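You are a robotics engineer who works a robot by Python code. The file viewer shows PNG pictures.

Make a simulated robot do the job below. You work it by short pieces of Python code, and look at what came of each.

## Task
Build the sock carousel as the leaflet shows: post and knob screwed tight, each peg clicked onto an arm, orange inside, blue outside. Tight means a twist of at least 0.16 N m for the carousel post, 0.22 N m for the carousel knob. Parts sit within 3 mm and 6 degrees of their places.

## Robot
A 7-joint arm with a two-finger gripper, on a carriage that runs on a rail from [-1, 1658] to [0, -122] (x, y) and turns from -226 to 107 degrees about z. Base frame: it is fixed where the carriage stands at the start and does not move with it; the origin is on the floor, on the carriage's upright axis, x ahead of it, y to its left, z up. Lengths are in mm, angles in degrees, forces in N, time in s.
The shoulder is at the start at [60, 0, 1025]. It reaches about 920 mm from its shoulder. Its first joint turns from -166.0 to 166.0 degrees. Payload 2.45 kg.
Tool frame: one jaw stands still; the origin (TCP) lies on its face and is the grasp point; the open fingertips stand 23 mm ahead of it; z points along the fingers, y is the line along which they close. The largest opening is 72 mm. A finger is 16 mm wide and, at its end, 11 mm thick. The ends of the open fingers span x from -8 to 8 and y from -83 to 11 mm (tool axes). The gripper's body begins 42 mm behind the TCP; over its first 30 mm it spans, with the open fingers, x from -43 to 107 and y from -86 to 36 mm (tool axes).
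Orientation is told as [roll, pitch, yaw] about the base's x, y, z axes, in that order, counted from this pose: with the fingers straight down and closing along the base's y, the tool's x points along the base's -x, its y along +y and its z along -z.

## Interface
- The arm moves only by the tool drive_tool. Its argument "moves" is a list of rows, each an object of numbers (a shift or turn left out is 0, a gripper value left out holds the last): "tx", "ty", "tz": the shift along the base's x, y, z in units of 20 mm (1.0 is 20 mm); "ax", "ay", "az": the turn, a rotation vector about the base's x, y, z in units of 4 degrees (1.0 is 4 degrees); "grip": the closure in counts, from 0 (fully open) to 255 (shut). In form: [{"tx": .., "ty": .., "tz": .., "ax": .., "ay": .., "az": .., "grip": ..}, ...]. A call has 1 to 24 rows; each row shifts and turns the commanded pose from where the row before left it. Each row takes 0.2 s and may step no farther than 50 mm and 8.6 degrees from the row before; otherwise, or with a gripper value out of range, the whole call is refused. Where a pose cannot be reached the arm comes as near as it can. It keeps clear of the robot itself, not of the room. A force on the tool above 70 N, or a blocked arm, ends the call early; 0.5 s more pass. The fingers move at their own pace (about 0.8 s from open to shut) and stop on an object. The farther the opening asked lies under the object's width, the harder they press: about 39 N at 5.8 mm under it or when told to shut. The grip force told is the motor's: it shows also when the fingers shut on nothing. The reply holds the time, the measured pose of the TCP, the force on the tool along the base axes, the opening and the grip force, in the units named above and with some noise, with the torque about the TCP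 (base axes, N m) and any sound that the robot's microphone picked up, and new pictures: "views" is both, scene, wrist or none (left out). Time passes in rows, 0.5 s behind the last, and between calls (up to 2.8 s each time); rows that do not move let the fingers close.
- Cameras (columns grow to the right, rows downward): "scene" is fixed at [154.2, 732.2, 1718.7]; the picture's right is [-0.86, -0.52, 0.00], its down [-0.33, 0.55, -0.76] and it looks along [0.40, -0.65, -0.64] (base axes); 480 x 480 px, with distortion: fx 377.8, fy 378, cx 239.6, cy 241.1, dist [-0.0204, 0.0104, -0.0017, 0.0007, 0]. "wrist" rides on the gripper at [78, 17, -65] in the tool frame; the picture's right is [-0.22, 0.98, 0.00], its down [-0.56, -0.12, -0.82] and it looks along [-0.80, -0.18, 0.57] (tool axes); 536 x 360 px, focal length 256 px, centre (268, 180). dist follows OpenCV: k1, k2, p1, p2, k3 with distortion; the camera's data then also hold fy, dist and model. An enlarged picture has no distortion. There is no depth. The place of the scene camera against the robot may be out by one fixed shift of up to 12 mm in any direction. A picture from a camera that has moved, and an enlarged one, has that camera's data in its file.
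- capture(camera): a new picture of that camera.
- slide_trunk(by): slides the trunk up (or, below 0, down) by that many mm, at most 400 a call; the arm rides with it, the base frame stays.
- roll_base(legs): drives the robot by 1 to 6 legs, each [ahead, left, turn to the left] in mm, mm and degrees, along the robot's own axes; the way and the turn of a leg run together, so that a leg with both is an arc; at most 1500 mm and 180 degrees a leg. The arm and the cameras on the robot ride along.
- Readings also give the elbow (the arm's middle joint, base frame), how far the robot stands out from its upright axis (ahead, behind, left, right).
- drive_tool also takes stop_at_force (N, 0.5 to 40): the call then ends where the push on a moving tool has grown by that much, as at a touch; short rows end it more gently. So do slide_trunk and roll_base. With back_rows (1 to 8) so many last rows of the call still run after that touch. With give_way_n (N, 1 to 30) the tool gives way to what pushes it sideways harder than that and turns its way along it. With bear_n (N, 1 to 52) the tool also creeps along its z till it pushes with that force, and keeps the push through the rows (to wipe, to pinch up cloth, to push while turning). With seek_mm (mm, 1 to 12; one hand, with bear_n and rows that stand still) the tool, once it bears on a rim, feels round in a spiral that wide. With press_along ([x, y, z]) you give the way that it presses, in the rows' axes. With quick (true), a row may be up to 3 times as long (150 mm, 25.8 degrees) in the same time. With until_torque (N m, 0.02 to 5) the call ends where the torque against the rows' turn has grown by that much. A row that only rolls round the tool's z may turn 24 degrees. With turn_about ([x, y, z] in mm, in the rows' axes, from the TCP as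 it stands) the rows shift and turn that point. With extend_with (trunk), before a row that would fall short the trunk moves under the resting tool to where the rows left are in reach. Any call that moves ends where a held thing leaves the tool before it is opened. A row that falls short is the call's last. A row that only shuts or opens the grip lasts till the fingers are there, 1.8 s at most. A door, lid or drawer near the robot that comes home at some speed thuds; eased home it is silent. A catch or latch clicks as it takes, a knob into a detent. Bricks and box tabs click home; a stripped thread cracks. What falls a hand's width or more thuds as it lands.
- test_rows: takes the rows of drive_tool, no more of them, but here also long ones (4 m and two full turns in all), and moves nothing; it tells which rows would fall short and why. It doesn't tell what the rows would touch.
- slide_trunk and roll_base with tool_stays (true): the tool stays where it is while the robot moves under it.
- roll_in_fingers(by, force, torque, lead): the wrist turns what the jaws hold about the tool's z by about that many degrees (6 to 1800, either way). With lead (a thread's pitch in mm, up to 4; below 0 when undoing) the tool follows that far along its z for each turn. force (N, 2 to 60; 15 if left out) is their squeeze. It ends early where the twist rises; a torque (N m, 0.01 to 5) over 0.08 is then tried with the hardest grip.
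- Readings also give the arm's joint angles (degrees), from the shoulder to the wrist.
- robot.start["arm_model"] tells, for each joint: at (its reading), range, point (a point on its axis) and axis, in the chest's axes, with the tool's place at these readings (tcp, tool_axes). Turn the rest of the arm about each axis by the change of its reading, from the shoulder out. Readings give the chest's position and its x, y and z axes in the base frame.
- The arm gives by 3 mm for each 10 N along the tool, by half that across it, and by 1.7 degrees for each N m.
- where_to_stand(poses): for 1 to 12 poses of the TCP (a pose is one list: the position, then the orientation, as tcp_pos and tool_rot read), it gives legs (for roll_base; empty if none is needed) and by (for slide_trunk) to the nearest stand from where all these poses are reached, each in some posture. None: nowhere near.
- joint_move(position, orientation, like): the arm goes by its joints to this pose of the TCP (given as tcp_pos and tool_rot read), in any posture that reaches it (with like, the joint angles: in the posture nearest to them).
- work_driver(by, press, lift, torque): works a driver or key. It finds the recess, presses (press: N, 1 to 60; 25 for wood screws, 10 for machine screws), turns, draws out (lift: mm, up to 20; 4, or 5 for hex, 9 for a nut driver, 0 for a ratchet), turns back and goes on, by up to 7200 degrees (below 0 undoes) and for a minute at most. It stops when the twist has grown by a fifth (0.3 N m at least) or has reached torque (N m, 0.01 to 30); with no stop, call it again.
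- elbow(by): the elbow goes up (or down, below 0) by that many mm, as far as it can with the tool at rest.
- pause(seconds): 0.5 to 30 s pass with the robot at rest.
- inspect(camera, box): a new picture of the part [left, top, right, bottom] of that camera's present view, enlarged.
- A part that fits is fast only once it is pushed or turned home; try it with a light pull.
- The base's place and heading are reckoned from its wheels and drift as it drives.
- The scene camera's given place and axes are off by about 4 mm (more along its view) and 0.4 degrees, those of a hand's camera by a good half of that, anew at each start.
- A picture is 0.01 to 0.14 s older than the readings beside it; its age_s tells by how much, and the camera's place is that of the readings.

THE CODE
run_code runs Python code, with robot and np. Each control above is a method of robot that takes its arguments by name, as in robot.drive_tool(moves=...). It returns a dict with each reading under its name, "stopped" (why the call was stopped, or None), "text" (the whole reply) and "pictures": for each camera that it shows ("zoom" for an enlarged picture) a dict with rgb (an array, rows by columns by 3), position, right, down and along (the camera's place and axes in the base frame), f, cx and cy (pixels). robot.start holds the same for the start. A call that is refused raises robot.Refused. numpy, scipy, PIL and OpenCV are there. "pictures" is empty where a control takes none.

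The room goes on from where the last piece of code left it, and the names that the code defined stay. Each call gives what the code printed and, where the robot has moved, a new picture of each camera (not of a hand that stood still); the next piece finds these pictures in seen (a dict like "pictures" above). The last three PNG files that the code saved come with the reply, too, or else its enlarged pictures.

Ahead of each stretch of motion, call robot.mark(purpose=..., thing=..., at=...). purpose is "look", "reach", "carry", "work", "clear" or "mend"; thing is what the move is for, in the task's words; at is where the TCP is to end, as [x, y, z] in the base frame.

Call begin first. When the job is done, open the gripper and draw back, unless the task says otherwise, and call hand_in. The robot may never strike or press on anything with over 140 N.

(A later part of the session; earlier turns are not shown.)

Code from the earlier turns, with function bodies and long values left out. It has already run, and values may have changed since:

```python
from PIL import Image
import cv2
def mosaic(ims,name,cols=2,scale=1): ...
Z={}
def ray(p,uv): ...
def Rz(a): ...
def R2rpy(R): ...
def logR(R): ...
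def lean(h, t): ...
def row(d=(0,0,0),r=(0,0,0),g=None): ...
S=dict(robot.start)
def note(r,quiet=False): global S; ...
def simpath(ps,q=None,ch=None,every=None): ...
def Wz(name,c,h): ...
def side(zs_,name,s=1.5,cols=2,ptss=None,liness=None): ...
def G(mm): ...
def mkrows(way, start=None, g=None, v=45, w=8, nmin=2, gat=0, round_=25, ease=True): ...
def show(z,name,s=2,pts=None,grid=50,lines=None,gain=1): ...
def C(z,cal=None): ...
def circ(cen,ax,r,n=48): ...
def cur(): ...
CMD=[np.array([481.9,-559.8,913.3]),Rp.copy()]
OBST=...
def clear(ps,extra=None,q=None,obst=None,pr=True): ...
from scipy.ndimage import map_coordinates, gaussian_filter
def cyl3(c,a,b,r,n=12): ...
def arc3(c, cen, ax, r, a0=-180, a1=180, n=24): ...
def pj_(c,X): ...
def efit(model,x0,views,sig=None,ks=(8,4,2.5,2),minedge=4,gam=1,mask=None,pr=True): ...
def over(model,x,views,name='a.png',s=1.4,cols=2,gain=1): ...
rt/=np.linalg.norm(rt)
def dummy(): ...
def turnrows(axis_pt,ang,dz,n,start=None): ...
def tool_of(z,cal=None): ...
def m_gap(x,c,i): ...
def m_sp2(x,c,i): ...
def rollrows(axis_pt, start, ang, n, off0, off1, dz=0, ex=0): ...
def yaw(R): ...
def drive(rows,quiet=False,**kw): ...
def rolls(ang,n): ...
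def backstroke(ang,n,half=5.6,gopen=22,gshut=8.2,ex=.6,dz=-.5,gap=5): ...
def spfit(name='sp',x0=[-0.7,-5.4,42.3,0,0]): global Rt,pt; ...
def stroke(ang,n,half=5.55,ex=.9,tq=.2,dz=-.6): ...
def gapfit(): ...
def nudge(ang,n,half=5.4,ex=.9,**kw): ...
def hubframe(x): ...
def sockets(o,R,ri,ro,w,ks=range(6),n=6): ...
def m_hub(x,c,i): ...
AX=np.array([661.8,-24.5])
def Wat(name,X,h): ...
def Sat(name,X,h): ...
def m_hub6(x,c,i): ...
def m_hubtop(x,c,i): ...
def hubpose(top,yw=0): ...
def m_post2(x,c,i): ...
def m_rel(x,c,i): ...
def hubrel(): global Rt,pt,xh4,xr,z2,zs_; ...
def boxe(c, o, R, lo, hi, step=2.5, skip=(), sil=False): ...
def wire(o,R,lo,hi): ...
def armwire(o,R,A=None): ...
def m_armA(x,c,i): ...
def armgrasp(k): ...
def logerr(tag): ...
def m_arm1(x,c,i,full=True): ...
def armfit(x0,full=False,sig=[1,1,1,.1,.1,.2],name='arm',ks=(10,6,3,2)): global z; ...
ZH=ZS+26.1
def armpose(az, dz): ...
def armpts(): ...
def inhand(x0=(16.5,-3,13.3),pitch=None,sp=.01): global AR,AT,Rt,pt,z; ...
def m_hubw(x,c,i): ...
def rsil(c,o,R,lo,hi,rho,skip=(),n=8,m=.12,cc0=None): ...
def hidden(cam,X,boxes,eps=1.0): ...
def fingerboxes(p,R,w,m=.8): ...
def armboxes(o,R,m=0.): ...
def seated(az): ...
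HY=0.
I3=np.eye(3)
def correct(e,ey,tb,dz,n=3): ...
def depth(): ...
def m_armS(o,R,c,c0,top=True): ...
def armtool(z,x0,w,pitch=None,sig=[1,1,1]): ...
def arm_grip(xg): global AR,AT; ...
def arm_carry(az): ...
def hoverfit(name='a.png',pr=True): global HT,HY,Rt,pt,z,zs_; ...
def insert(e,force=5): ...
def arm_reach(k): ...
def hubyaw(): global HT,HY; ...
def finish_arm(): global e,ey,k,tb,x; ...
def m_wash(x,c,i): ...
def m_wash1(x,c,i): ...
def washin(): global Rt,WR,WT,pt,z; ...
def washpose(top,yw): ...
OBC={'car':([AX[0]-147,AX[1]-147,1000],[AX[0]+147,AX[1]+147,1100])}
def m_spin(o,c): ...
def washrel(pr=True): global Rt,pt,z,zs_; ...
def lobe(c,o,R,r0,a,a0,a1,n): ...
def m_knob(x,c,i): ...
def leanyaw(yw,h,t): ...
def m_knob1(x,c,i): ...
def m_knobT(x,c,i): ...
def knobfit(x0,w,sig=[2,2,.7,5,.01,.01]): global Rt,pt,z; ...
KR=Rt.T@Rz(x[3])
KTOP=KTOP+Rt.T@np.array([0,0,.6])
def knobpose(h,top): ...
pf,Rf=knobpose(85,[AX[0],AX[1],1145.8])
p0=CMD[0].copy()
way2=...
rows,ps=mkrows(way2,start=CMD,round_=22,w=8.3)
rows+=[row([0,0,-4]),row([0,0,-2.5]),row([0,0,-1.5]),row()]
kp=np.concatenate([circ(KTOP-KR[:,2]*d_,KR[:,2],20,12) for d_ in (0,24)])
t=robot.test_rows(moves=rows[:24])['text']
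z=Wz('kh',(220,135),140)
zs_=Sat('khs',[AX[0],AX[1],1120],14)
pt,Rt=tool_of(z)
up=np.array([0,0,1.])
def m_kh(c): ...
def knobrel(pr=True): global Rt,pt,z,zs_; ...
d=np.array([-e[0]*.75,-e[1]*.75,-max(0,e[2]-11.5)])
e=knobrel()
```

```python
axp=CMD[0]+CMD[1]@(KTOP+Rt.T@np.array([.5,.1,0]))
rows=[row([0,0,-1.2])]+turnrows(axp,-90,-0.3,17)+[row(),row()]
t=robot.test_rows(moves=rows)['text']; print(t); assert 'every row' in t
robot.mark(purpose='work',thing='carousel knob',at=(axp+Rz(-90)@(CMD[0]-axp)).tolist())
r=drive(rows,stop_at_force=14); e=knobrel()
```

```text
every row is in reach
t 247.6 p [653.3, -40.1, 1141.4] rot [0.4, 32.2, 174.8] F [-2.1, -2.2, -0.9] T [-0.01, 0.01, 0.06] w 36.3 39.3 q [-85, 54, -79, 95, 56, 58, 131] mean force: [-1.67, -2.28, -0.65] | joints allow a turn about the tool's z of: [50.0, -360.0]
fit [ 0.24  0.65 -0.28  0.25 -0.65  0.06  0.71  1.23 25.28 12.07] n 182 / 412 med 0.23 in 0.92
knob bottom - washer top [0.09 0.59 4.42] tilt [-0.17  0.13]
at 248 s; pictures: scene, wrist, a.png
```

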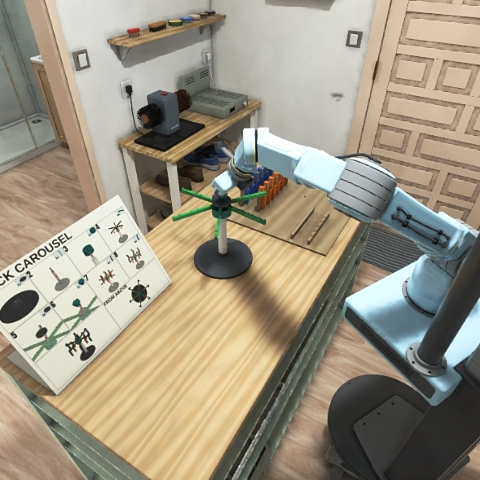

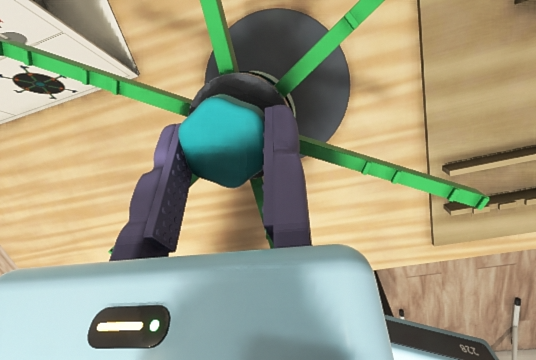

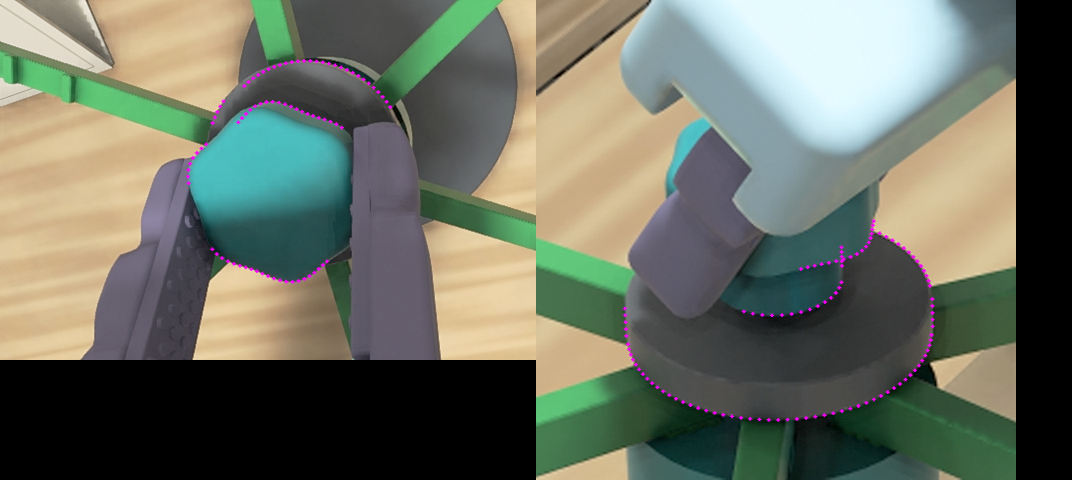

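```python
p0,Ra=CMD[0].copy(),CMD[1].copy(); kc=p0+Ra@KTOP-[0,0,6]; kc[:2]=axp[:2]+[-.3,-.3]; y0=yaw(Ra)-360
rows=[row(g=G(54)),row(Ra[:,1]*7)]; pp,Rl=p0+Ra[:,1]*7,Ra; n=19; ps=[]
wt=np.ones(n); wt[0]=.4; wt[1]=.7; wt[-1]=.35; wt[-2]=.75; u=np.cumsum(wt)/wt.sum()
for s in u:
    t=32*max(0,1-s/.4)**1.3; R=lean(y0+180+300*s,t); off=25.2 if s<.95 else 22.5
    p=kc-R[:,2]*(14+2.5*min(1,s/.4))+R[:,1]*off; rows.append(row(p-pp,logR(R@Rl.T))); pp,Rl=p,R; ps.append((p,R))
simpath(ps,every=6); print(max(np.linalg.norm([o['ax'],o['ay'],o['az']])*4 for o in rows))
t=robot.test_rows(moves=rows)['text']; print(t); assert 'every row' in t
robot.mark(purpose='reach',thing='carousel knob',at=pp.tolist())
r=drive(rows+[row()],quick=True); logerr('top')
def knobtop(w,zt,ky):
    global z,pt,Rt
    z=Wz('kt',(225,140),100); pt,Rt=tool_of(z); fb=fingerboxes(pt,Rt,w,1.2)[:5]; MK={}
    def m(x,c,i):
        o=np.array(x[:3]); R=Rz(x[3]); return [lobe(c,o-up*.5,R,18.9,.88,95,265,40),lobe(c,o-up*.5,R,18.8,.88,-70,70,30),lobe(c,o-up*11.6,R,19.1,.88,-80,80,40)]
    def mask(c,i,U,X): MK[0]=~hidden(c['position'],X,fb); return MK[0]
    x=efit(m,[AX[0],AX[1],zt,ky],[z],sig=[1.5,1.5,1,5],ks=(14,8,4,2),gam=1.5,mask=mask)
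    show(z,'a.png',1.1,pts=pj_(C(z),np.concatenate(m(x,C(z),0))[MK[0]]),gain=1.3,grid=0)
    d=Rt.T@(x[:3]-pt); ey=(x[3]-yaw(Rt)+30)%60-30; print('knob top in tool',d,'flats off by',round(ey,1)); return d,ey
d,ey=knobtop(54,1135.5,yaw(CMD[1]))
```

```text
0 [-81.  50. -75.  94.  54.  60. 122.] 0.0 0.0 maxstep 8
   6 [-55.  51. -40.  56.   1.  99.  43.] 0.0 0.0 maxstep 14
   12 [-49.  41. -14.  67. -15.  87. -44.] 0.0 0.0 maxstep 15
   18 [ -35.   38.    7.   72.  -28.   83. -125.] 0.0 0.0 maxstep 16
18.307083365615433
every row is in reach
t 252.6 p [643.3, -34.5, 1143.7] rot [0.1, 0.5, 115.2] F [0.7, -0.2, -0.4] T [-0.01, -0.02, 0.04] w 54.1 0.0 q [-36, 39, 6, 71, -29, 83, -125] joints allow a turn about the tool's z of: [360.0, -60.0]
   err top [ 1.73  0.17  0.38 -0.51 -0.06  0.58]
fit [ 661.91  -24.12 1135.89  114.71] n 77 / 110 med 0.22 in 0.75
knob top in tool [ -1.31 -21.72   8.8 ] flats off by -0.5
at 253 s; pictures: scene, wrist, a.png
```

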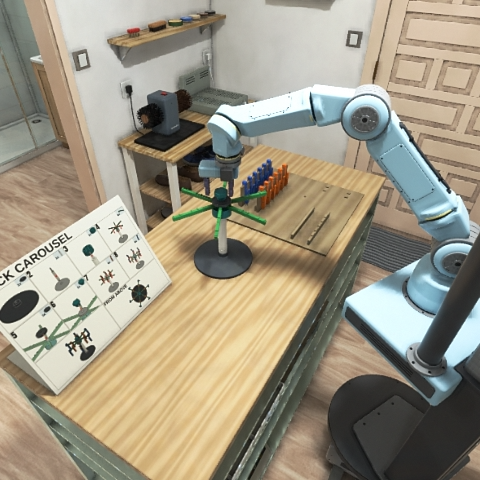

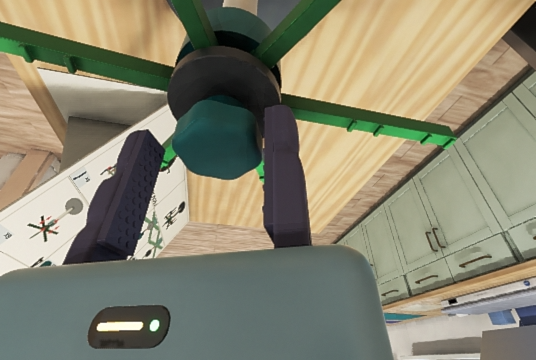

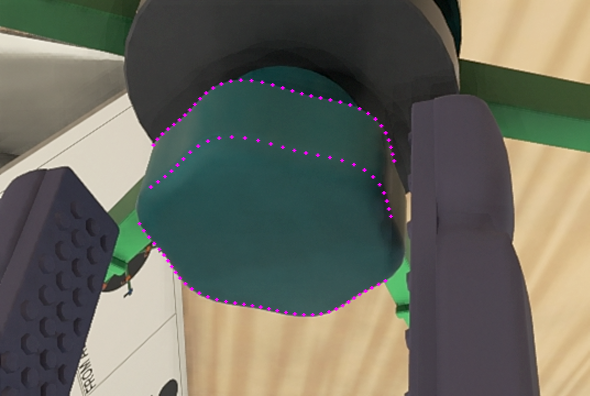

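```python
R=CMD[1]; dd=R@np.array([-.7,d[1]+18.0,0])
r=drive([row(dd*.6,[0,-.25,0],g=G(44)),row(dd*.4+[0,0,.3]),row(g=G(33.5)),row()])
def kstroke(ang,n,tq=.2,dz=-1.,half=18.2,ex=.2,tail=1):
    R=CMD[1]; rows=rolls(ang,n)
    for o in rows: o['tz']=dz/n/20
    return drive(rows+[row()]*tail,turn_about=(-R[:,1]*half-R[:,0]*ex).tolist(),until_torque=tq,**(dict(quick=True) if abs(ang)/(n-1.3)>8.5 else {}))
def kgap():
    zz=Sat('kg',[AX[0],AX[1],1112],10); p,R=cur(); ow0=np.array([AX[0],AX[1],ZH+20.2]); fb=fingerboxes(p,R,36,2); MK={}
    def m(x,c,i):
        ow=ow0+rt*x[0]+up*x[1]; kb=ow+up*x[2]+rt*x[3]
        return [arc3(c,ow-up*7.8,up,27.8,-85,85,40),arc3(c,ow-up*.3,up,27.7,-85,85,40),arc3(c,kb,up,12.2,-75,75,30)]+cyl3(c,ow-up*1,ow-up*7,28,5)
    def mask(c,i,U,X): MK[0]=~hidden(c['position'],X,fb); return MK[0]
    x=efit(m,[0,0,KG,0],[zz],sig=[1,1,2,.3],ks=(7,4,2),gam=1.8,mask=mask,minedge=2)
    show(zz,'a.png',1.,pts=pj_(C(zz),np.concatenate(m(x,C(zz),0))[MK[0]]),gain=1.6,grid=0); return x[2]
KG=4.4; KG=kgap()
robot.mark(purpose='work',thing='carousel knob',at=[659,-43,1143])
r=kstroke(-300,22); KG-=1; KG=kgap()
```

```text
t 254.2 p [645.0, -31.0, 1145.4] rot [-0.3, 0.4, 114.8] F [1.1, 0.6, -0.4] T [0.03, -0.04, 0.01] w 36.5 21.5 q [-36, 39, 6, 71, -29, 84, -125] mean force: [-0.69, -0.65, -0.05] | joints allow a turn about the tool's z of: [360.0, -60.0]
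fit [ 0.39  0.69  4.23 -0.35] n 114 / 120 med 0.49 in 0.68
t 261.3 p [659.4, -43.1, 1144.8] rot [-0.1, 0.3, 174.8] F [-2.3, -3.1, -0.1] T [-0.19, 0.02, 0.05] w 36.5 21.0 q [-68, 58, -72, 67, 20, 106, 130] joints allow a turn about the tool's z of: [90.0, -350.0]
fit [ 0.12  0.68  3.13 -0.5 ] n 104 / 120 med 0.45 in 0.67
at 261 s; pictures: scene, wrist, a.png
```

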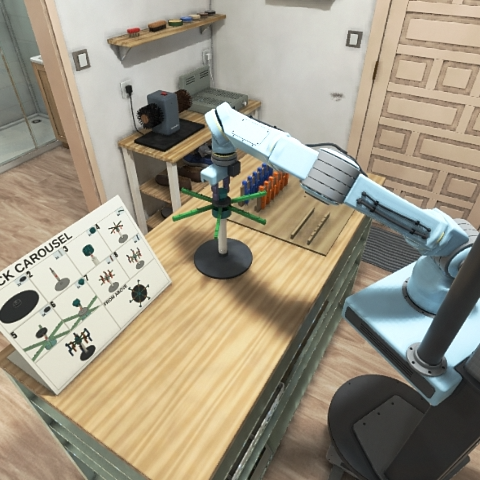

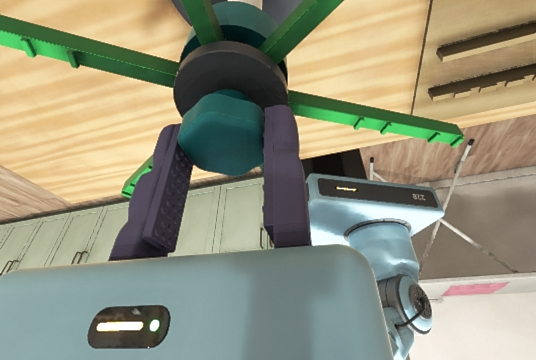

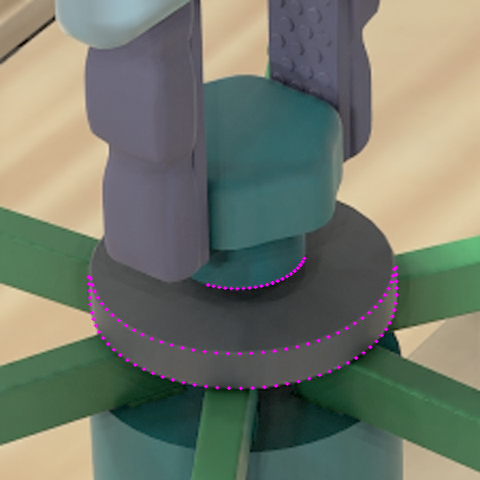

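```python
def kback(ang,n): return backstroke(ang,n,half=18.2,gopen=52,gshut=33.5,ex=.2,dz=0,gap=6)
for it in range(2):
    r=kback(300,16)
    if r['stopped'] or abs(r['grip_width']-36.5)>.8: break
    r=kstroke(-300,22); KG-=1; KG=kgap()
    if r['stopped'] or KG<1.7: break
```

```text
t 267.2 p [645.1, -30.2, 1144.9] rot [-0.2, 0.5, 115.3] F [0.1, -0.4, -0.3] T [-0.05, -0.02, -0.01] w 36.5 19.1 q [-35, 39, 8, 71, -30, 84, -124] joints allow a turn about the tool's z of: [360.0, -60.0]
t 273.9 p [660.4, -41.9, 1144.8] rot [-0.1, 0.2, 174.9] F [-3.4, -1.7, 0.5] T [-0.08, 0.06, 0.08] w 36.5 18.5 q [-67, 57, -71, 67, 19, 106, 131] joints allow a turn about the tool's z of: [90.0, -350.0]
fit [ 0.16  0.64  2.1  -0.57] n 109 / 120 med 0.4 in 0.66
t 279.4 p [644.8, -31.2, 1144.5] rot [-0.1, 0.5, 115.1] F [1.0, 0.1, 0.5] T [0.0, 0.05, 0.01] w 36.5 18.7 q [-35, 39, 8, 71, -30, 83, -124] joints allow a turn about the tool's z of: [360.0, -60.0]
t 285.8 p [661.3, -41.6, 1144.0] rot [0.1, 0.3, 175.0] F [-2.2, -5.1, 0.1] T [0.02, 0.06, 0.04] w 36.1 18.5 q [-67, 57, -71, 67, 19, 106, 130] joints allow a turn about the tool's z of: [90.0, -350.0]
fit [ 0.13  0.55  0.99 -0.6 ] n 109 / 120 med 0.49 in 0.63
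at 286 s; pictures: scene, wrist, a.png
```

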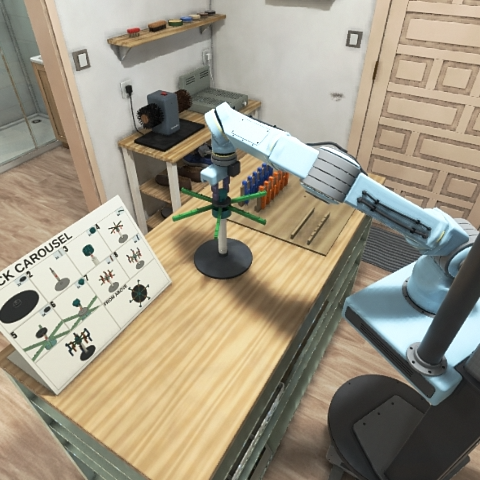

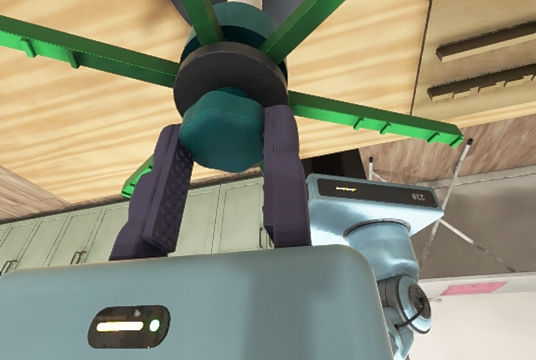

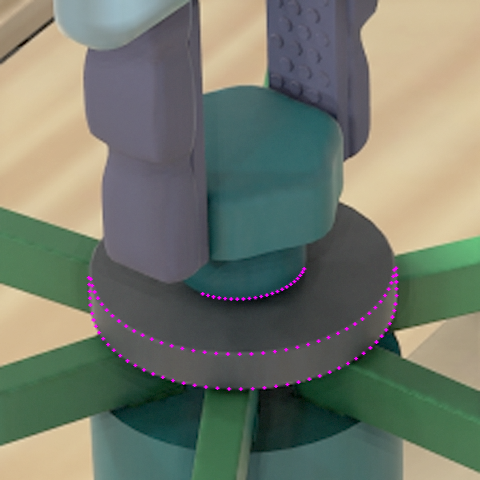

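```python
r=kback(300,16)
r=kstroke(-150,23,tq=.16,dz=-.4); KG-=.4; KG=kgap()
if not r['stopped']:
    r=kstroke(-150,23,tq=.16,dz=-.4); KG-=.4; KG=kgap()
```

```text
t 291.6 p [644.4, -31.5, 1144.2] rot [-0.1, 0.3, 114.9] F [-0.8, 1.4, 0.2] T [-0.11, 0.18, 0.05] w 36.3 18.4 q [-35, 39, 7, 71, -29, 83, -124] joints allow a turn about the tool's z of: [360.0, -60.0]
t 296.6 p [674.6, -9.5, 1144.6] rot [-0.2, 0.3, -35.0] F [-3.2, -4.9, -4.3] T [0.0, -0.04, 0.02] w 36.3 18.7 q [-53, 47, -27, 59, -8, 93, 8] joints allow a turn about the tool's z of: [230.0, -200.0]
fit [ 0.12  0.55  0.63 -0.38] n 116 / 120 med 0.49 in 0.66
t 303.1 p [661.0, -42.5, 1143.9] rot [0.0, 0.4, 175.2] F [-2.2, -0.8, 0.2] T [-0.15, 0.09, 0.06] w 36.3 18.8 q [-67, 57, -70, 67, 19, 105, 131] joints allow a turn about the tool's z of: [90.0, -350.0]
fit [ 0.08  0.23  0.47 -0.45] n 110 / 120 med 0.55 in 0.65
at 303 s; pictures: scene, wrist, a.png
```

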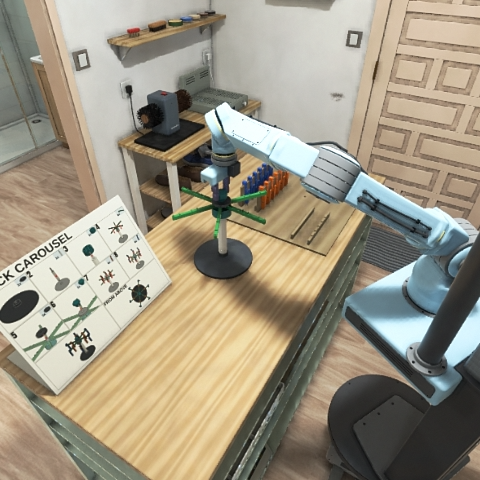

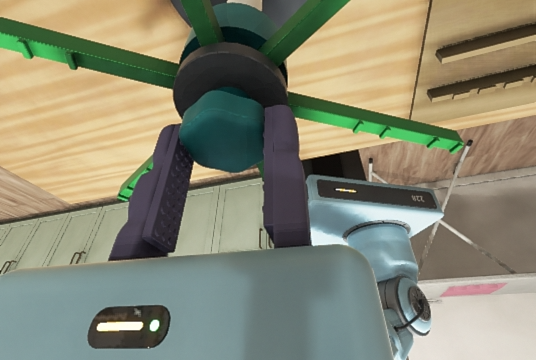

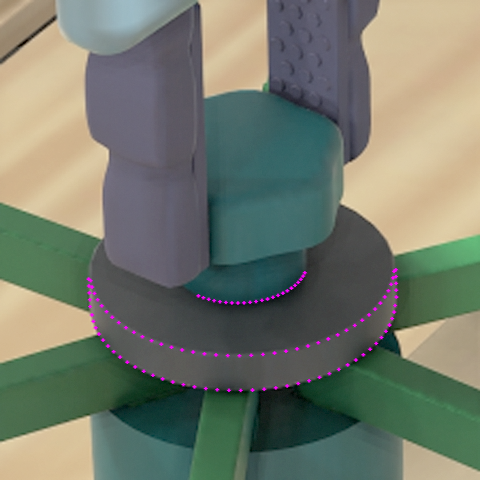

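```python
r=kback(240,14)
r=kstroke(-110,23,tq=.16,dz=-.4); KG=kgap()
if not r['stopped']:
    r=kstroke(-110,23,tq=.16,dz=-.4); KG=kgap()
```

```text
t 307.6 p [647.1, -13.4, 1146.0] rot [-0.4, 0.1, 55.4] F [0.2, -0.1, -0.4] T [-0.01, -0.03, -0.06] w 35.8 14.2 q [-44, 40, -5, 69, -21, 85, -69] joints allow a turn about the tool's z of: [330.0, -120.0]
t 313.7 p [676.7, -14.2, 1145.6] rot [-0.4, 0.3, -54.9] F [-2.5, -1.5, 0.4] T [0.04, -0.02, 0.04] w 35.8 14.6 q [-54, 48, -32, 58, -5, 96, 25] joints allow a turn about the tool's z of: [210.0, -220.0]
fit [-0.17 -0.19  0.52 -0.14] n 113 / 120 med 0.46 in 0.7
t 317.9 p [679.4, -27.9, 1145.2] rot [-0.3, 0.2, -108.5] F [-0.2, -0.5, -0.4] T [-0.01, 0.0, -0.12] w 35.8 14.3 q [-58, 52, -47, 59, 5, 99, 69] joints allow a turn about the tool's z of: [160.0, -270.0] | stopped in row 12: the torque grew by the amount asked; the commanded pose is now the measured one
fit [-0.03 -0.33  0.48 -0.03] n 110 / 120 med 0.52 in 0.64
at 318 s; pictures: scene, wrist, a.png
```

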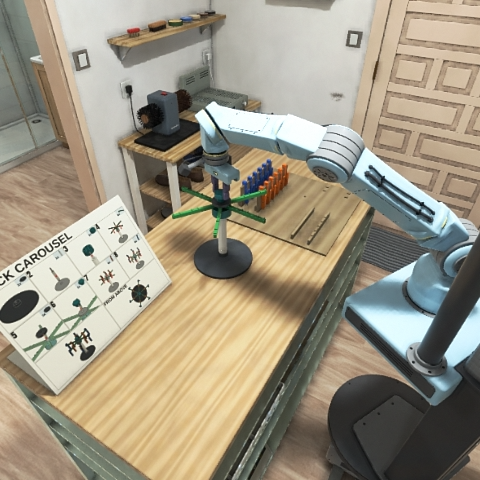

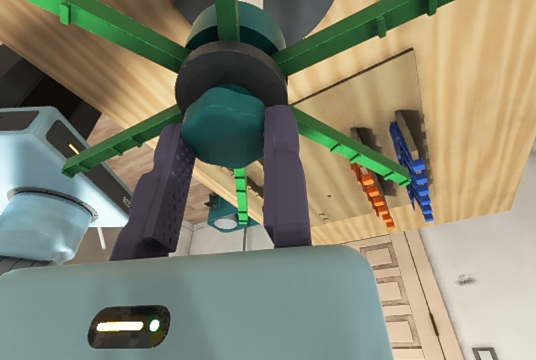

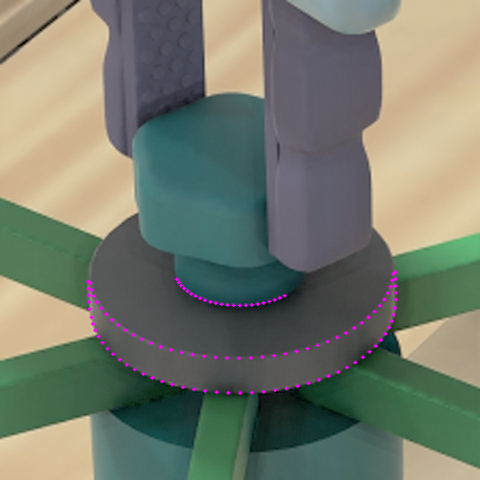

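```python
r=drive([row(g=255),row()])
def tz_axis(): 
    R=cur()[1]; F=np.array(S.get('mean force',S['force'])); c=-R[:,1]*.018; return S['torque'][2]-np.cross(c,F)[2]
for it in range(6):
    r=nudge(-2,3,half=18.0,ex=.2); T=tz_axis(); print('   twist about the knob',round(T,3))
    if T>.27: break
```

```text
t 318.6 p [679.3, -27.9, 1145.2] rot [-0.4, 0.1, -108.2] F [-0.6, 0.1, 0.0] T [0.01, 0.0, -0.11] w 35.8 36.7 q [-58, 52, -47, 59, 5, 99, 69] mean force: [-0.6, -0.44, 0.05] | joints allow a turn about the tool's z of: [160.0, -270.0]
t 319.7 p [679.2, -29.6, 1145.5] rot [-0.3, 0.3, -109.8] F [-2.1, 0.5, 2.2] T [0.02, 0.02, 0.17] w 35.8 36.9 q [-58, 52, -48, 59, 5, 100, 70] mean force: [-2.3, 0.87, 1.42] | joints allow a turn about the tool's z of: [160.0, -270.0]
   twist about the knob 0.171
t 320.8 p [678.8, -29.8, 1144.7] rot [-0.3, 0.2, -111.6] F [-2.7, 2.0, 0.3] T [0.02, 0.0, 0.17] w 35.8 37.1 q [-58, 52, -48, 59, 6, 100, 72] mean force: [-2.58, 1.57, 0.18] | joints allow a turn about the tool's z of: [150.0, -280.0]
   twist about the knob 0.179
t 321.9 p [678.7, -30.1, 1144.7] rot [-0.3, 0.1, -113.6] F [-3.9, -0.8, -1.2] T [-0.02, -0.01, 0.3] w 35.8 36.9 q [-59, 52, -48, 59, 6, 100, 73] mean force: [-3.77, -0.83, 0.31] | joints allow a turn about the tool's z of: [150.0, -280.0]
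   twist about the knob 0.259
t 323.0 p [678.0, -31.7, 1146.0] rot [-0.3, 0.2, -115.6] F [-4.2, -1.0, -0.2] T [-0.05, 0.03, 0.29] w 35.8 37.3 q [-59, 52, -49, 59, 6, 100, 75] mean force: [-3.42, -1.36, 0.06] | joints allow a turn about the tool's z of: [150.0, -280.0]
   twist about the knob 0.241
t 324.1 p [679.9, -32.2, 1147.5] rot [-0.3, 0.0, -117.5] F [-3.6, -0.9, -0.5] T [-0.03, 0.04, 0.28] w 35.8 37.5 q [-59, 52, -50, 59, 7, 100, 77] mean force: [-4.22, -1.33, -0.15] | joints allow a turn about the tool's z of: [150.0, -280.0]
   twist about the knob 0.224
t 325.2 p [679.6, -32.7, 1147.5] rot [-0.2, 0.0, -119.8] F [-4.2, -0.8, 0.5] T [0.01, 0.02, 0.32] w 35.8 37.5 q [-59, 52, -50, 59, 7, 100, 78] mean force: [-4.08, -1.08, 0.02] | joints allow a turn about the tool's z of: [150.0, -290.0]
   twist about the knob 0.267
at 325 s; pictures: scene, wrist
```

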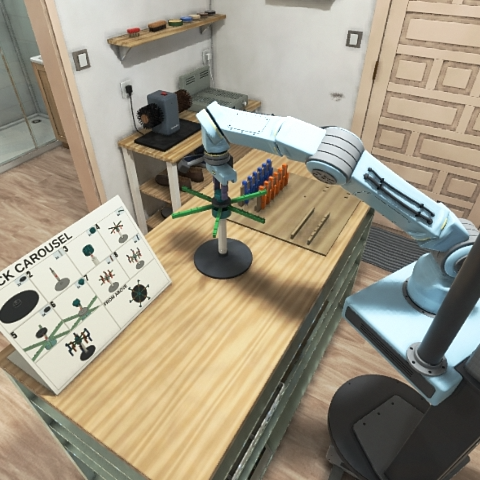

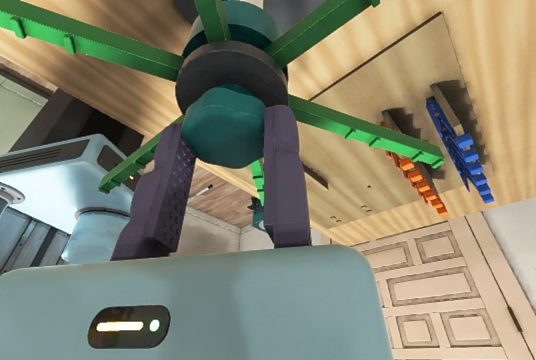

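```python
a=Sat('cy0',[AX[0],AX[1],1060],60)
r=drive([row([-.5,-.15,0])],quiet=True)
r=nudge(-4,4,half=18.0,ex=.2); print('   twist about the knob',round(tz_axis(),3))
r=note(robot.pause(seconds=.5)); print('   twist about the knob',round(tz_axis(),3))
b=Sat('cy1',[AX[0],AX[1],1060],60)
Image.fromarray(cv2.resize(((a['rgb'].astype(int)+b['rgb'])//2).astype(np.uint8),None,fx=1.5,fy=1.5)).save('a.png')
```

```text
t 326.9 p [677.0, -33.3, 1144.8] rot [-0.2, 0.1, -123.6] F [1.8, -1.0, -0.3] T [-0.1, -0.41, 0.22] w 35.8 37.2 q [-60, 52, -51, 60, 8, 100, 82] mean force: [0.85, -1.0, 0.16] | joints allow a turn about the tool's z of: [140.0, -290.0]
   twist about the knob 0.214
t 327.4 p [677.0, -33.4, 1144.8] rot [-0.2, 0.1, -123.7] F [0.4, 0.0, 0.1] T [0.01, 0.06, 0.22] w 35.8 37.8 q [-60, 52, -51, 60, 8, 100, 82] mean force: [0.27, -0.55, 0.45]
   twist about the knob 0.214
at 327 s; pictures: scene, wrist, a.png
```

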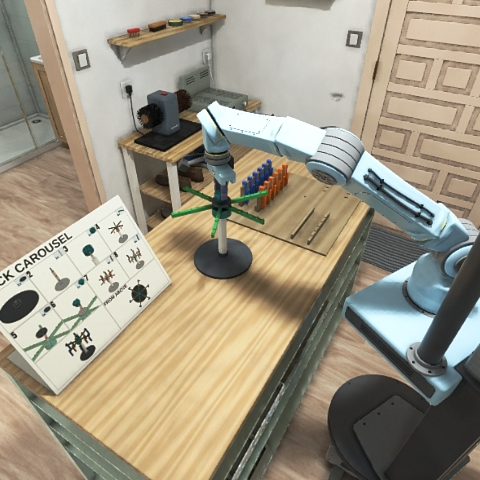

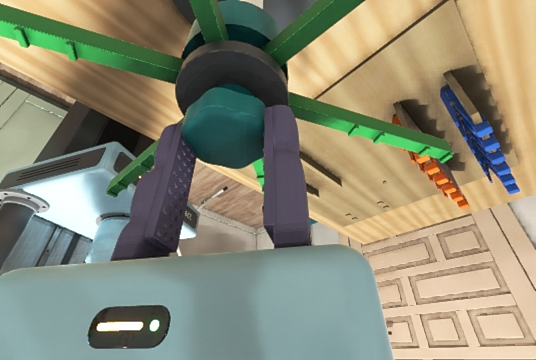

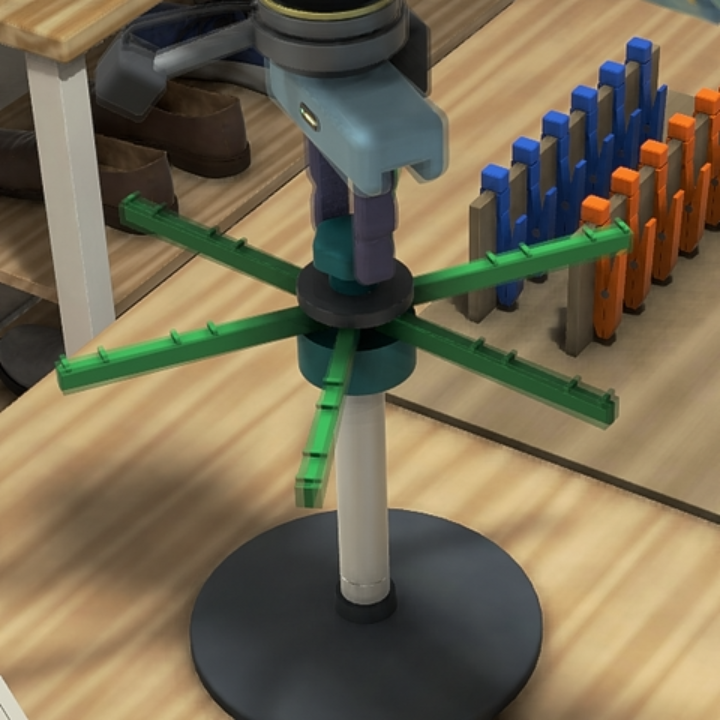

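```python
def polar(z,zz,r0,r1):
    c=C(z); t=np.radians(np.arange(0,360,.25)); rr=np.linspace(r0,r1,40); X=np.stack([AX[0]+np.outer(rr,np.cos(t)),AX[1]+np.outer(rr,np.sin(t)),np.full((40,len(t)),zz)],-1).reshape(-1,3)
    U=pj_(c,X); g=z['rgb'].astype(float); return np.stack([map_coordinates(g[...,j],[U[:,1]-.5,U[:,0]-.5],order=1) for j in range(3)],-1).reshape(40,len(t),3)
def caryaw(y0=None):
    zz=Sat('cy',[AX[0],AX[1],1095],55); p,R=cur(); fb=fingerboxes(p,R,S['grip_width'],3); MK={}; y0=HY if y0 is None else y0
    def m(x,c,i):
        L=[]
        for k in range(6):
            o,Ra=seated(x[0]+60*k); o=o+rt*x[1]+up*x[2]; o0,R0_=seated(y0+60*k)
            L+=rsil(c,o,Ra,[30,-4,-11.9],[133.5,4,0],.7,skip=range(4,12),n=16,m=.03,cc0=R0_.T@(c['position']-o0))
        return L
    def mask(c,i,U,X): MK[0]=~hidden(c['position'],X,fb); return MK[0]
    x=efit(m,[y0,0,0],[zz],sig=[10,1,1],ks=(12,6,3,2),gam=1.2,mask=mask); return x,zz,m
x0_,_,_=caryaw(-5); b0=Sat('b0',[AX[0],AX[1],890],34)
r=nudge(-8,10,half=18.0,ex=.2); print('   twist about the knob',round(tz_axis(),3))
x1_,zz,m=caryaw(x0_[0]); b1=Sat('b1',[AX[0],AX[1],890],34)
P0=gaussian_filter(polar(b0,892,35,85).mean(2),(1,4));P1=gaussian_filter(polar(b1,892,35,85).mean(2),(1,4))
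hp=lambda A:(A-gaussian_filter(A,(6,60),mode='wrap'))[:,120:1000]
sc=[(hp(P0)*hp(np.roll(P1,s,1))).sum() for s in range(-40,41)]; print('base turned',-(np.argmax(sc)-40)*.25)
im=np.concatenate([np.clip((b['rgb'].astype(float)-50)*5,0,255).astype(np.uint8) for b in (b0,b1)],1); Image.fromarray(im).save('a.png')
```

```text
fit [-5.56 -0.14  0.  ] n 151 / 192 med 0.2 in 0.99
t 330.1 p [675.8, -37.1, 1147.0] rot [-0.3, 0.1, -131.7] F [-2.0, 2.7, 0.3] T [0.0, 0.14, 0.23] w 35.8 37.6 q [-60, 53, -53, 61, 9, 101, 88] mean force: [-1.27, 1.91, 0.28] | joints allow a turn about the tool's z of: [140.0, -300.0]
   twist about the knob 0.24
fit [-4.76  0.18  6.16] n 96 / 192 med 1.01 in 0.49
base turned -2.25
at 330 s; pictures: scene, wrist, a.png
```

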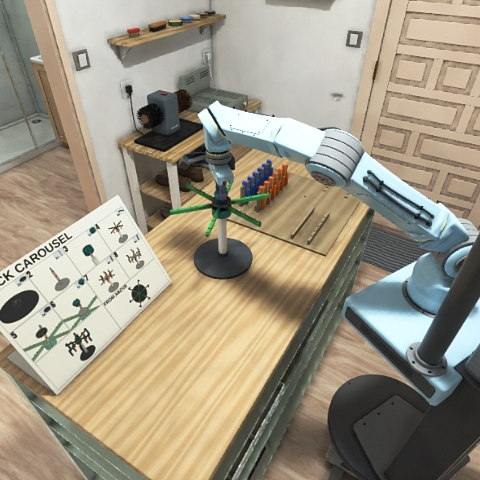

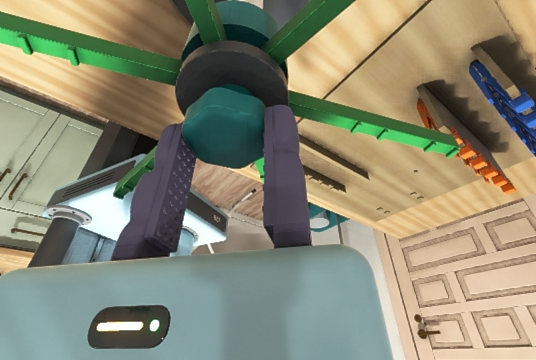

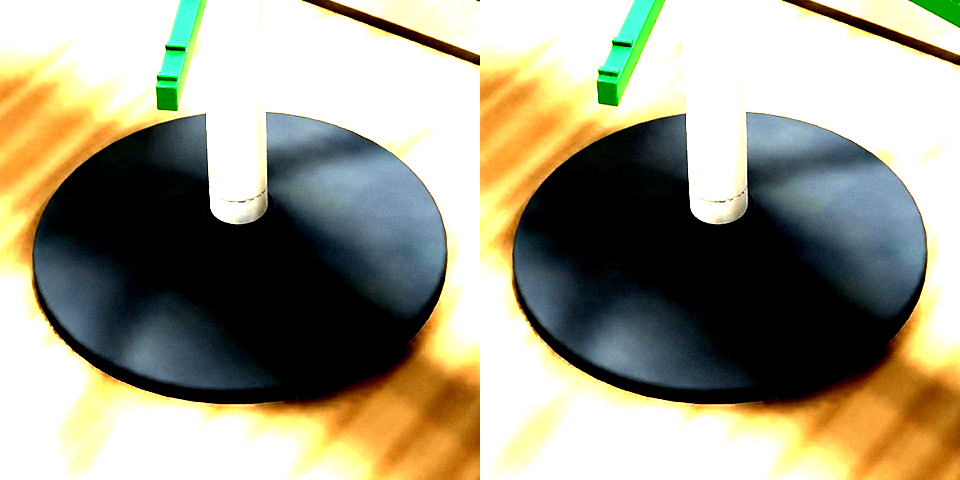

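```python
xa_,_,_=caryaw(-11.5)
r=drive([row([-.1,.2,-2.5]),row([0,0,-2.5]),row([0,0,-2]),row()])
for it in range(4):
    r=nudge(-3,4,half=18.0,ex=.2); T=tz_axis(); xa_,_,_=caryaw(xa_[0]-1); print('   twist about the knob',round(T,3))
    if T>.30: break
dummy()
```

```text
fit [-11.35  -0.2    0.18] n 157 / 192 med 0.26 in 0.98
t 331.0 p [675.7, -37.2, 1147.0] rot [-0.3, 0.2, -131.8] F [-1.4, 1.8, 14.0] T [0.02, -0.19, 0.16] w 35.8 37.1 q [-60, 53, -53, 61, 9, 100, 89] joints allow a turn about the tool's z of: [140.0, -300.0]
t 332.3 p [674.4, -36.4, 1145.4] rot [-0.2, 0.6, -134.7] F [2.8, -0.4, 13.0] T [0.07, 0.03, 0.33] w 35.8 37.0 q [-61, 53, -54, 61, 10, 100, 91] mean force: [2.16, -0.38, 13.94] | joints allow a turn about the tool's z of: [130.0, -300.0]
fit [-11.75  -0.06  -0.03] n 160 / 192 med 0.2 in 0.97
   twist about the knob 0.352
at 332 s; pictures: scene, wrist, a.png
```

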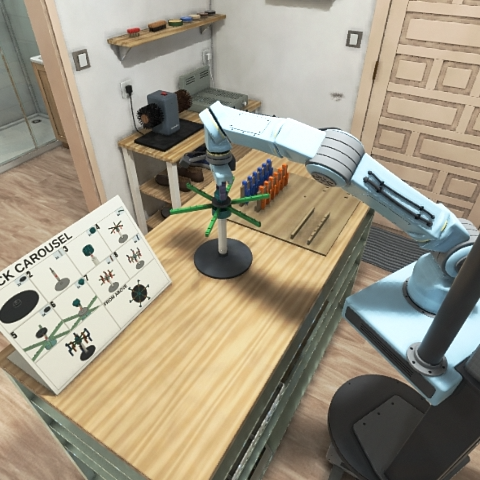

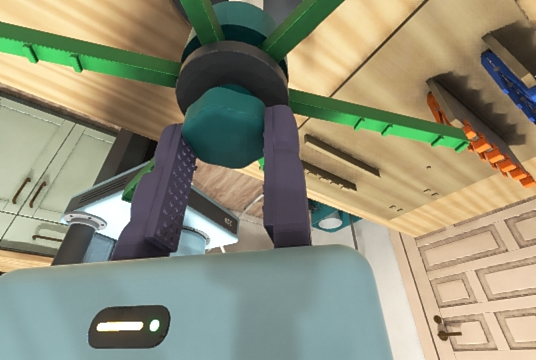

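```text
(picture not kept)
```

```python
HY=xa_[0]
Sat('speg0',[680,-316.7,950],11); Sat('speg0h',[685,-316.7,975],6)
side([Z['speg0'],Z['pegfront']],'a.png',1.6)
```

```text
at 332 s; pictures: a.png
```

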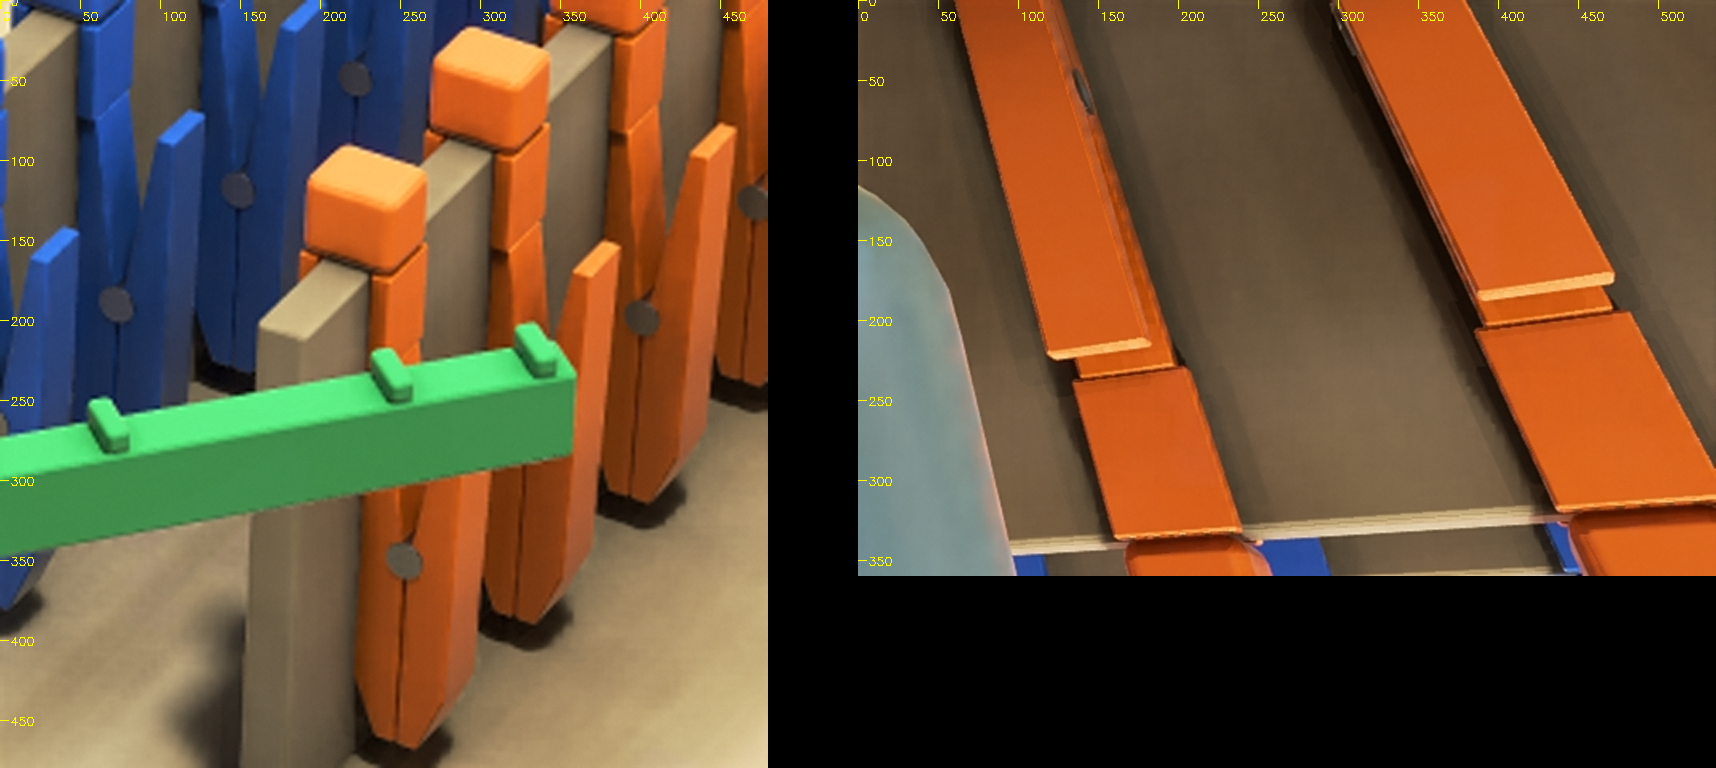

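```python
def ony(c,uv,y):
    o,d=ray(c,uv); return o+d*(y-o[1])/d[1]
c=C(Z['speg0'])
for n,uv in dict(hl=(309,246),hr=(393,275),leg1tl=(372,273),leg1tr=(393,281),leg2tl=(301,253),leg2tr=(320,261),racktl=(318,262),racktr=(366,278),bot=(398,745),piv=(404,562)).items(): print(n,ony(c,np.array(uv)/1.6,-316.7+7))
for n,uv in dict(legbl=(495,251),legbr=(514,257),levtip=(584,279)).items(): print(n,ony(c,np.array(uv)/1.6,-354.7+7))
c=C(Z['pegfront'])
def onx(c,uv,x):
    o,d=ray(c,uv); return o+d*(x-o[0])/d[0]
for n,uv in dict(a=(1073,381),b=(1187,368),c=(1115,539),d=(1241,531),e=(1079,378),f=(1174,366)).items(): print(n,onx(c,(np.array(uv)-[858,0])/1.6,685.4-8))
def m_head(x,c,i):
    L=[]
    for k in ([0,1] if i==0 else range(6)):
        o=np.array([x[0],x[1]-38*k,x[2]])+(x[7:10] if i else 0); c0=c['position']-np.array([685.4,-316.7-38*k,974])
        L+=rsil(c,o,I3,[-x[3]/2,-x[4]/2,0],[x[3]/2,x[4]/2,x[5]],x[6],skip=(0,1,4,5),n=8,cc0=c0)
    return L
vs=[Z['speg0'],Z['pegend2']]
xp=efit(m_head,[685.4,-316.7,973.7,15.5,14,12,2,0,0,0],vs,sig=[1,1,.3,2,2,.3,1,1,1,1],ks=(6,4,2)); over(m_head,xp,vs,s=1.4)
```

```text
hl [ 690.11 -309.7   976.07]
hr [ 676.38 -309.7   975.72]
leg1tl [ 679.76 -309.7   974.94]
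leg1tr [ 676.33 -309.7   974.72]
leg2tl [ 691.36 -309.7   974.48]
leg2tr [ 688.23 -309.7   974.16]
racktl [ 688.54 -309.7   973.88]
racktr [ 680.69 -309.7   973.78]
bot [ 671.81 -309.7   895.1 ]
piv [ 672.33 -309.7   927.65]
legbl [ 679.08 -347.7   958.16]
legbr [ 675.93 -347.7   958.17]
levtip [ 664.35 -347.7   958.21]
a [ 677.4  -398.13  957.85]
b [ 677.4  -386.34  958.02]
c [ 677.4  -398.29  973.63]
d [ 677.4  -386.32  973.66]
e [ 677.4  -397.41  957.62]
f [ 677.4  -387.53  957.65]
fit [ 685.02 -317.04  973.73   14.93   12.29   12.84    2.33   -0.04   -0.01    0.81] n 253 / 256 med 0.18 in 0.92
at 332 s; pictures: a.png
```

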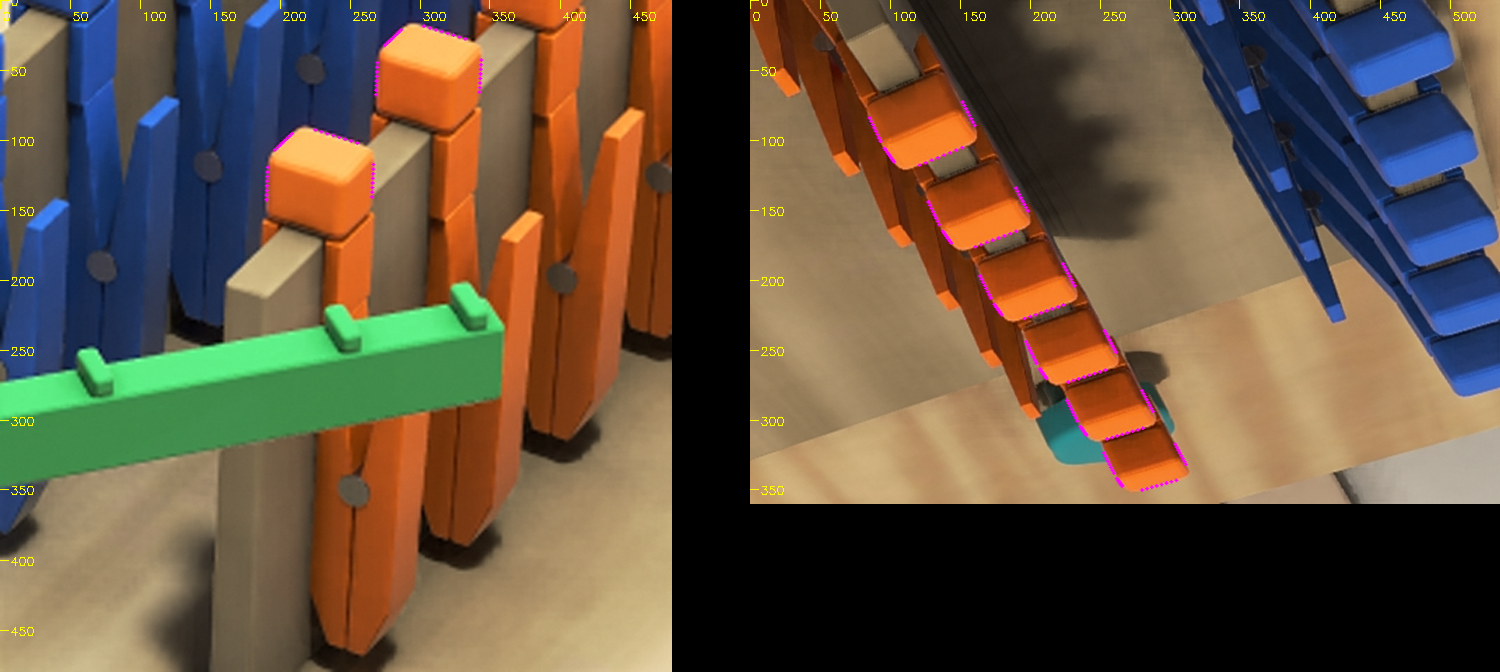

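```python
ZA=ZH+11.9
def armframe(al): return np.array([AX[0],AX[1],ZA]),Rz(al)      # x outward, top face z=0
def m_ridge(x,c,i):
    o,R=armframe(HY-120+x[0]); o=o+up*x[1]; o0,Rr=armframe(HY-120); c0=Rr.T@(c['position']-o0)
    L=rsil(c,o,R,[30,-4,-11.9],[x[2],4,0],.7,n=20,m=.03,cc0=c0,skip=(4,6,8,10))
    for r_ in x[3:7]: L+=rsil(c,o,R,[r_-x[7]/2,-4,-1],[r_+x[7]/2,4,x[8]],.8,skip=(0,1,4,5,8,9,10,11),n=5,m=.2,cc0=c0)
    return L
zz=Sat('rid',list(AX+Rz(HY-120)[:2,0]*108)+[ZA],16)
xr_=efit(m_ridge,[0,0,147,72.5,90.1,125.5,143.5,3,2.7],[zz],sig=[.2,.3,2,2,2,2,2,.5,.5],ks=(6,4,2))
def m_headB(x,c,i):
    return sum([rsil(c,np.array([x[0],x[1]-38*k,973.73]),I3,[-7.5,-6.1,0],[7.5,6.1,12.7],2.3,skip=(0,1,4,5),n=8,cc0=c['position']-[755,-317-38*k,974]) for k in range(6)],[])
xb_=efit(m_headB,[755.3,-317],[Z['s_pegs']],ks=(6,4,2))
xo_=efit(m_headB,[685.,-317],[Z['s_pegs']],ks=(6,4,2))
mosaic([show(zz,None,1.4,pts=pj_(C(zz),np.concatenate(m_ridge(xr_,C(zz),0)))),show(Sat('spegb',[750,-317,940],14),None,1.4)],'a.png')
```

```text
fit [  0.42  -0.56 147.73  72.28  90.39 125.65 143.78   3.01   3.05] n 107 / 120 med 0.19 in 0.97
fit [ 755.09 -316.87] n 192 / 192 med 0.15 in 0.99
fit [ 685.21 -317.22] n 192 / 192 med 0.22 in 0.99
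at 332 s; pictures: a.png
```

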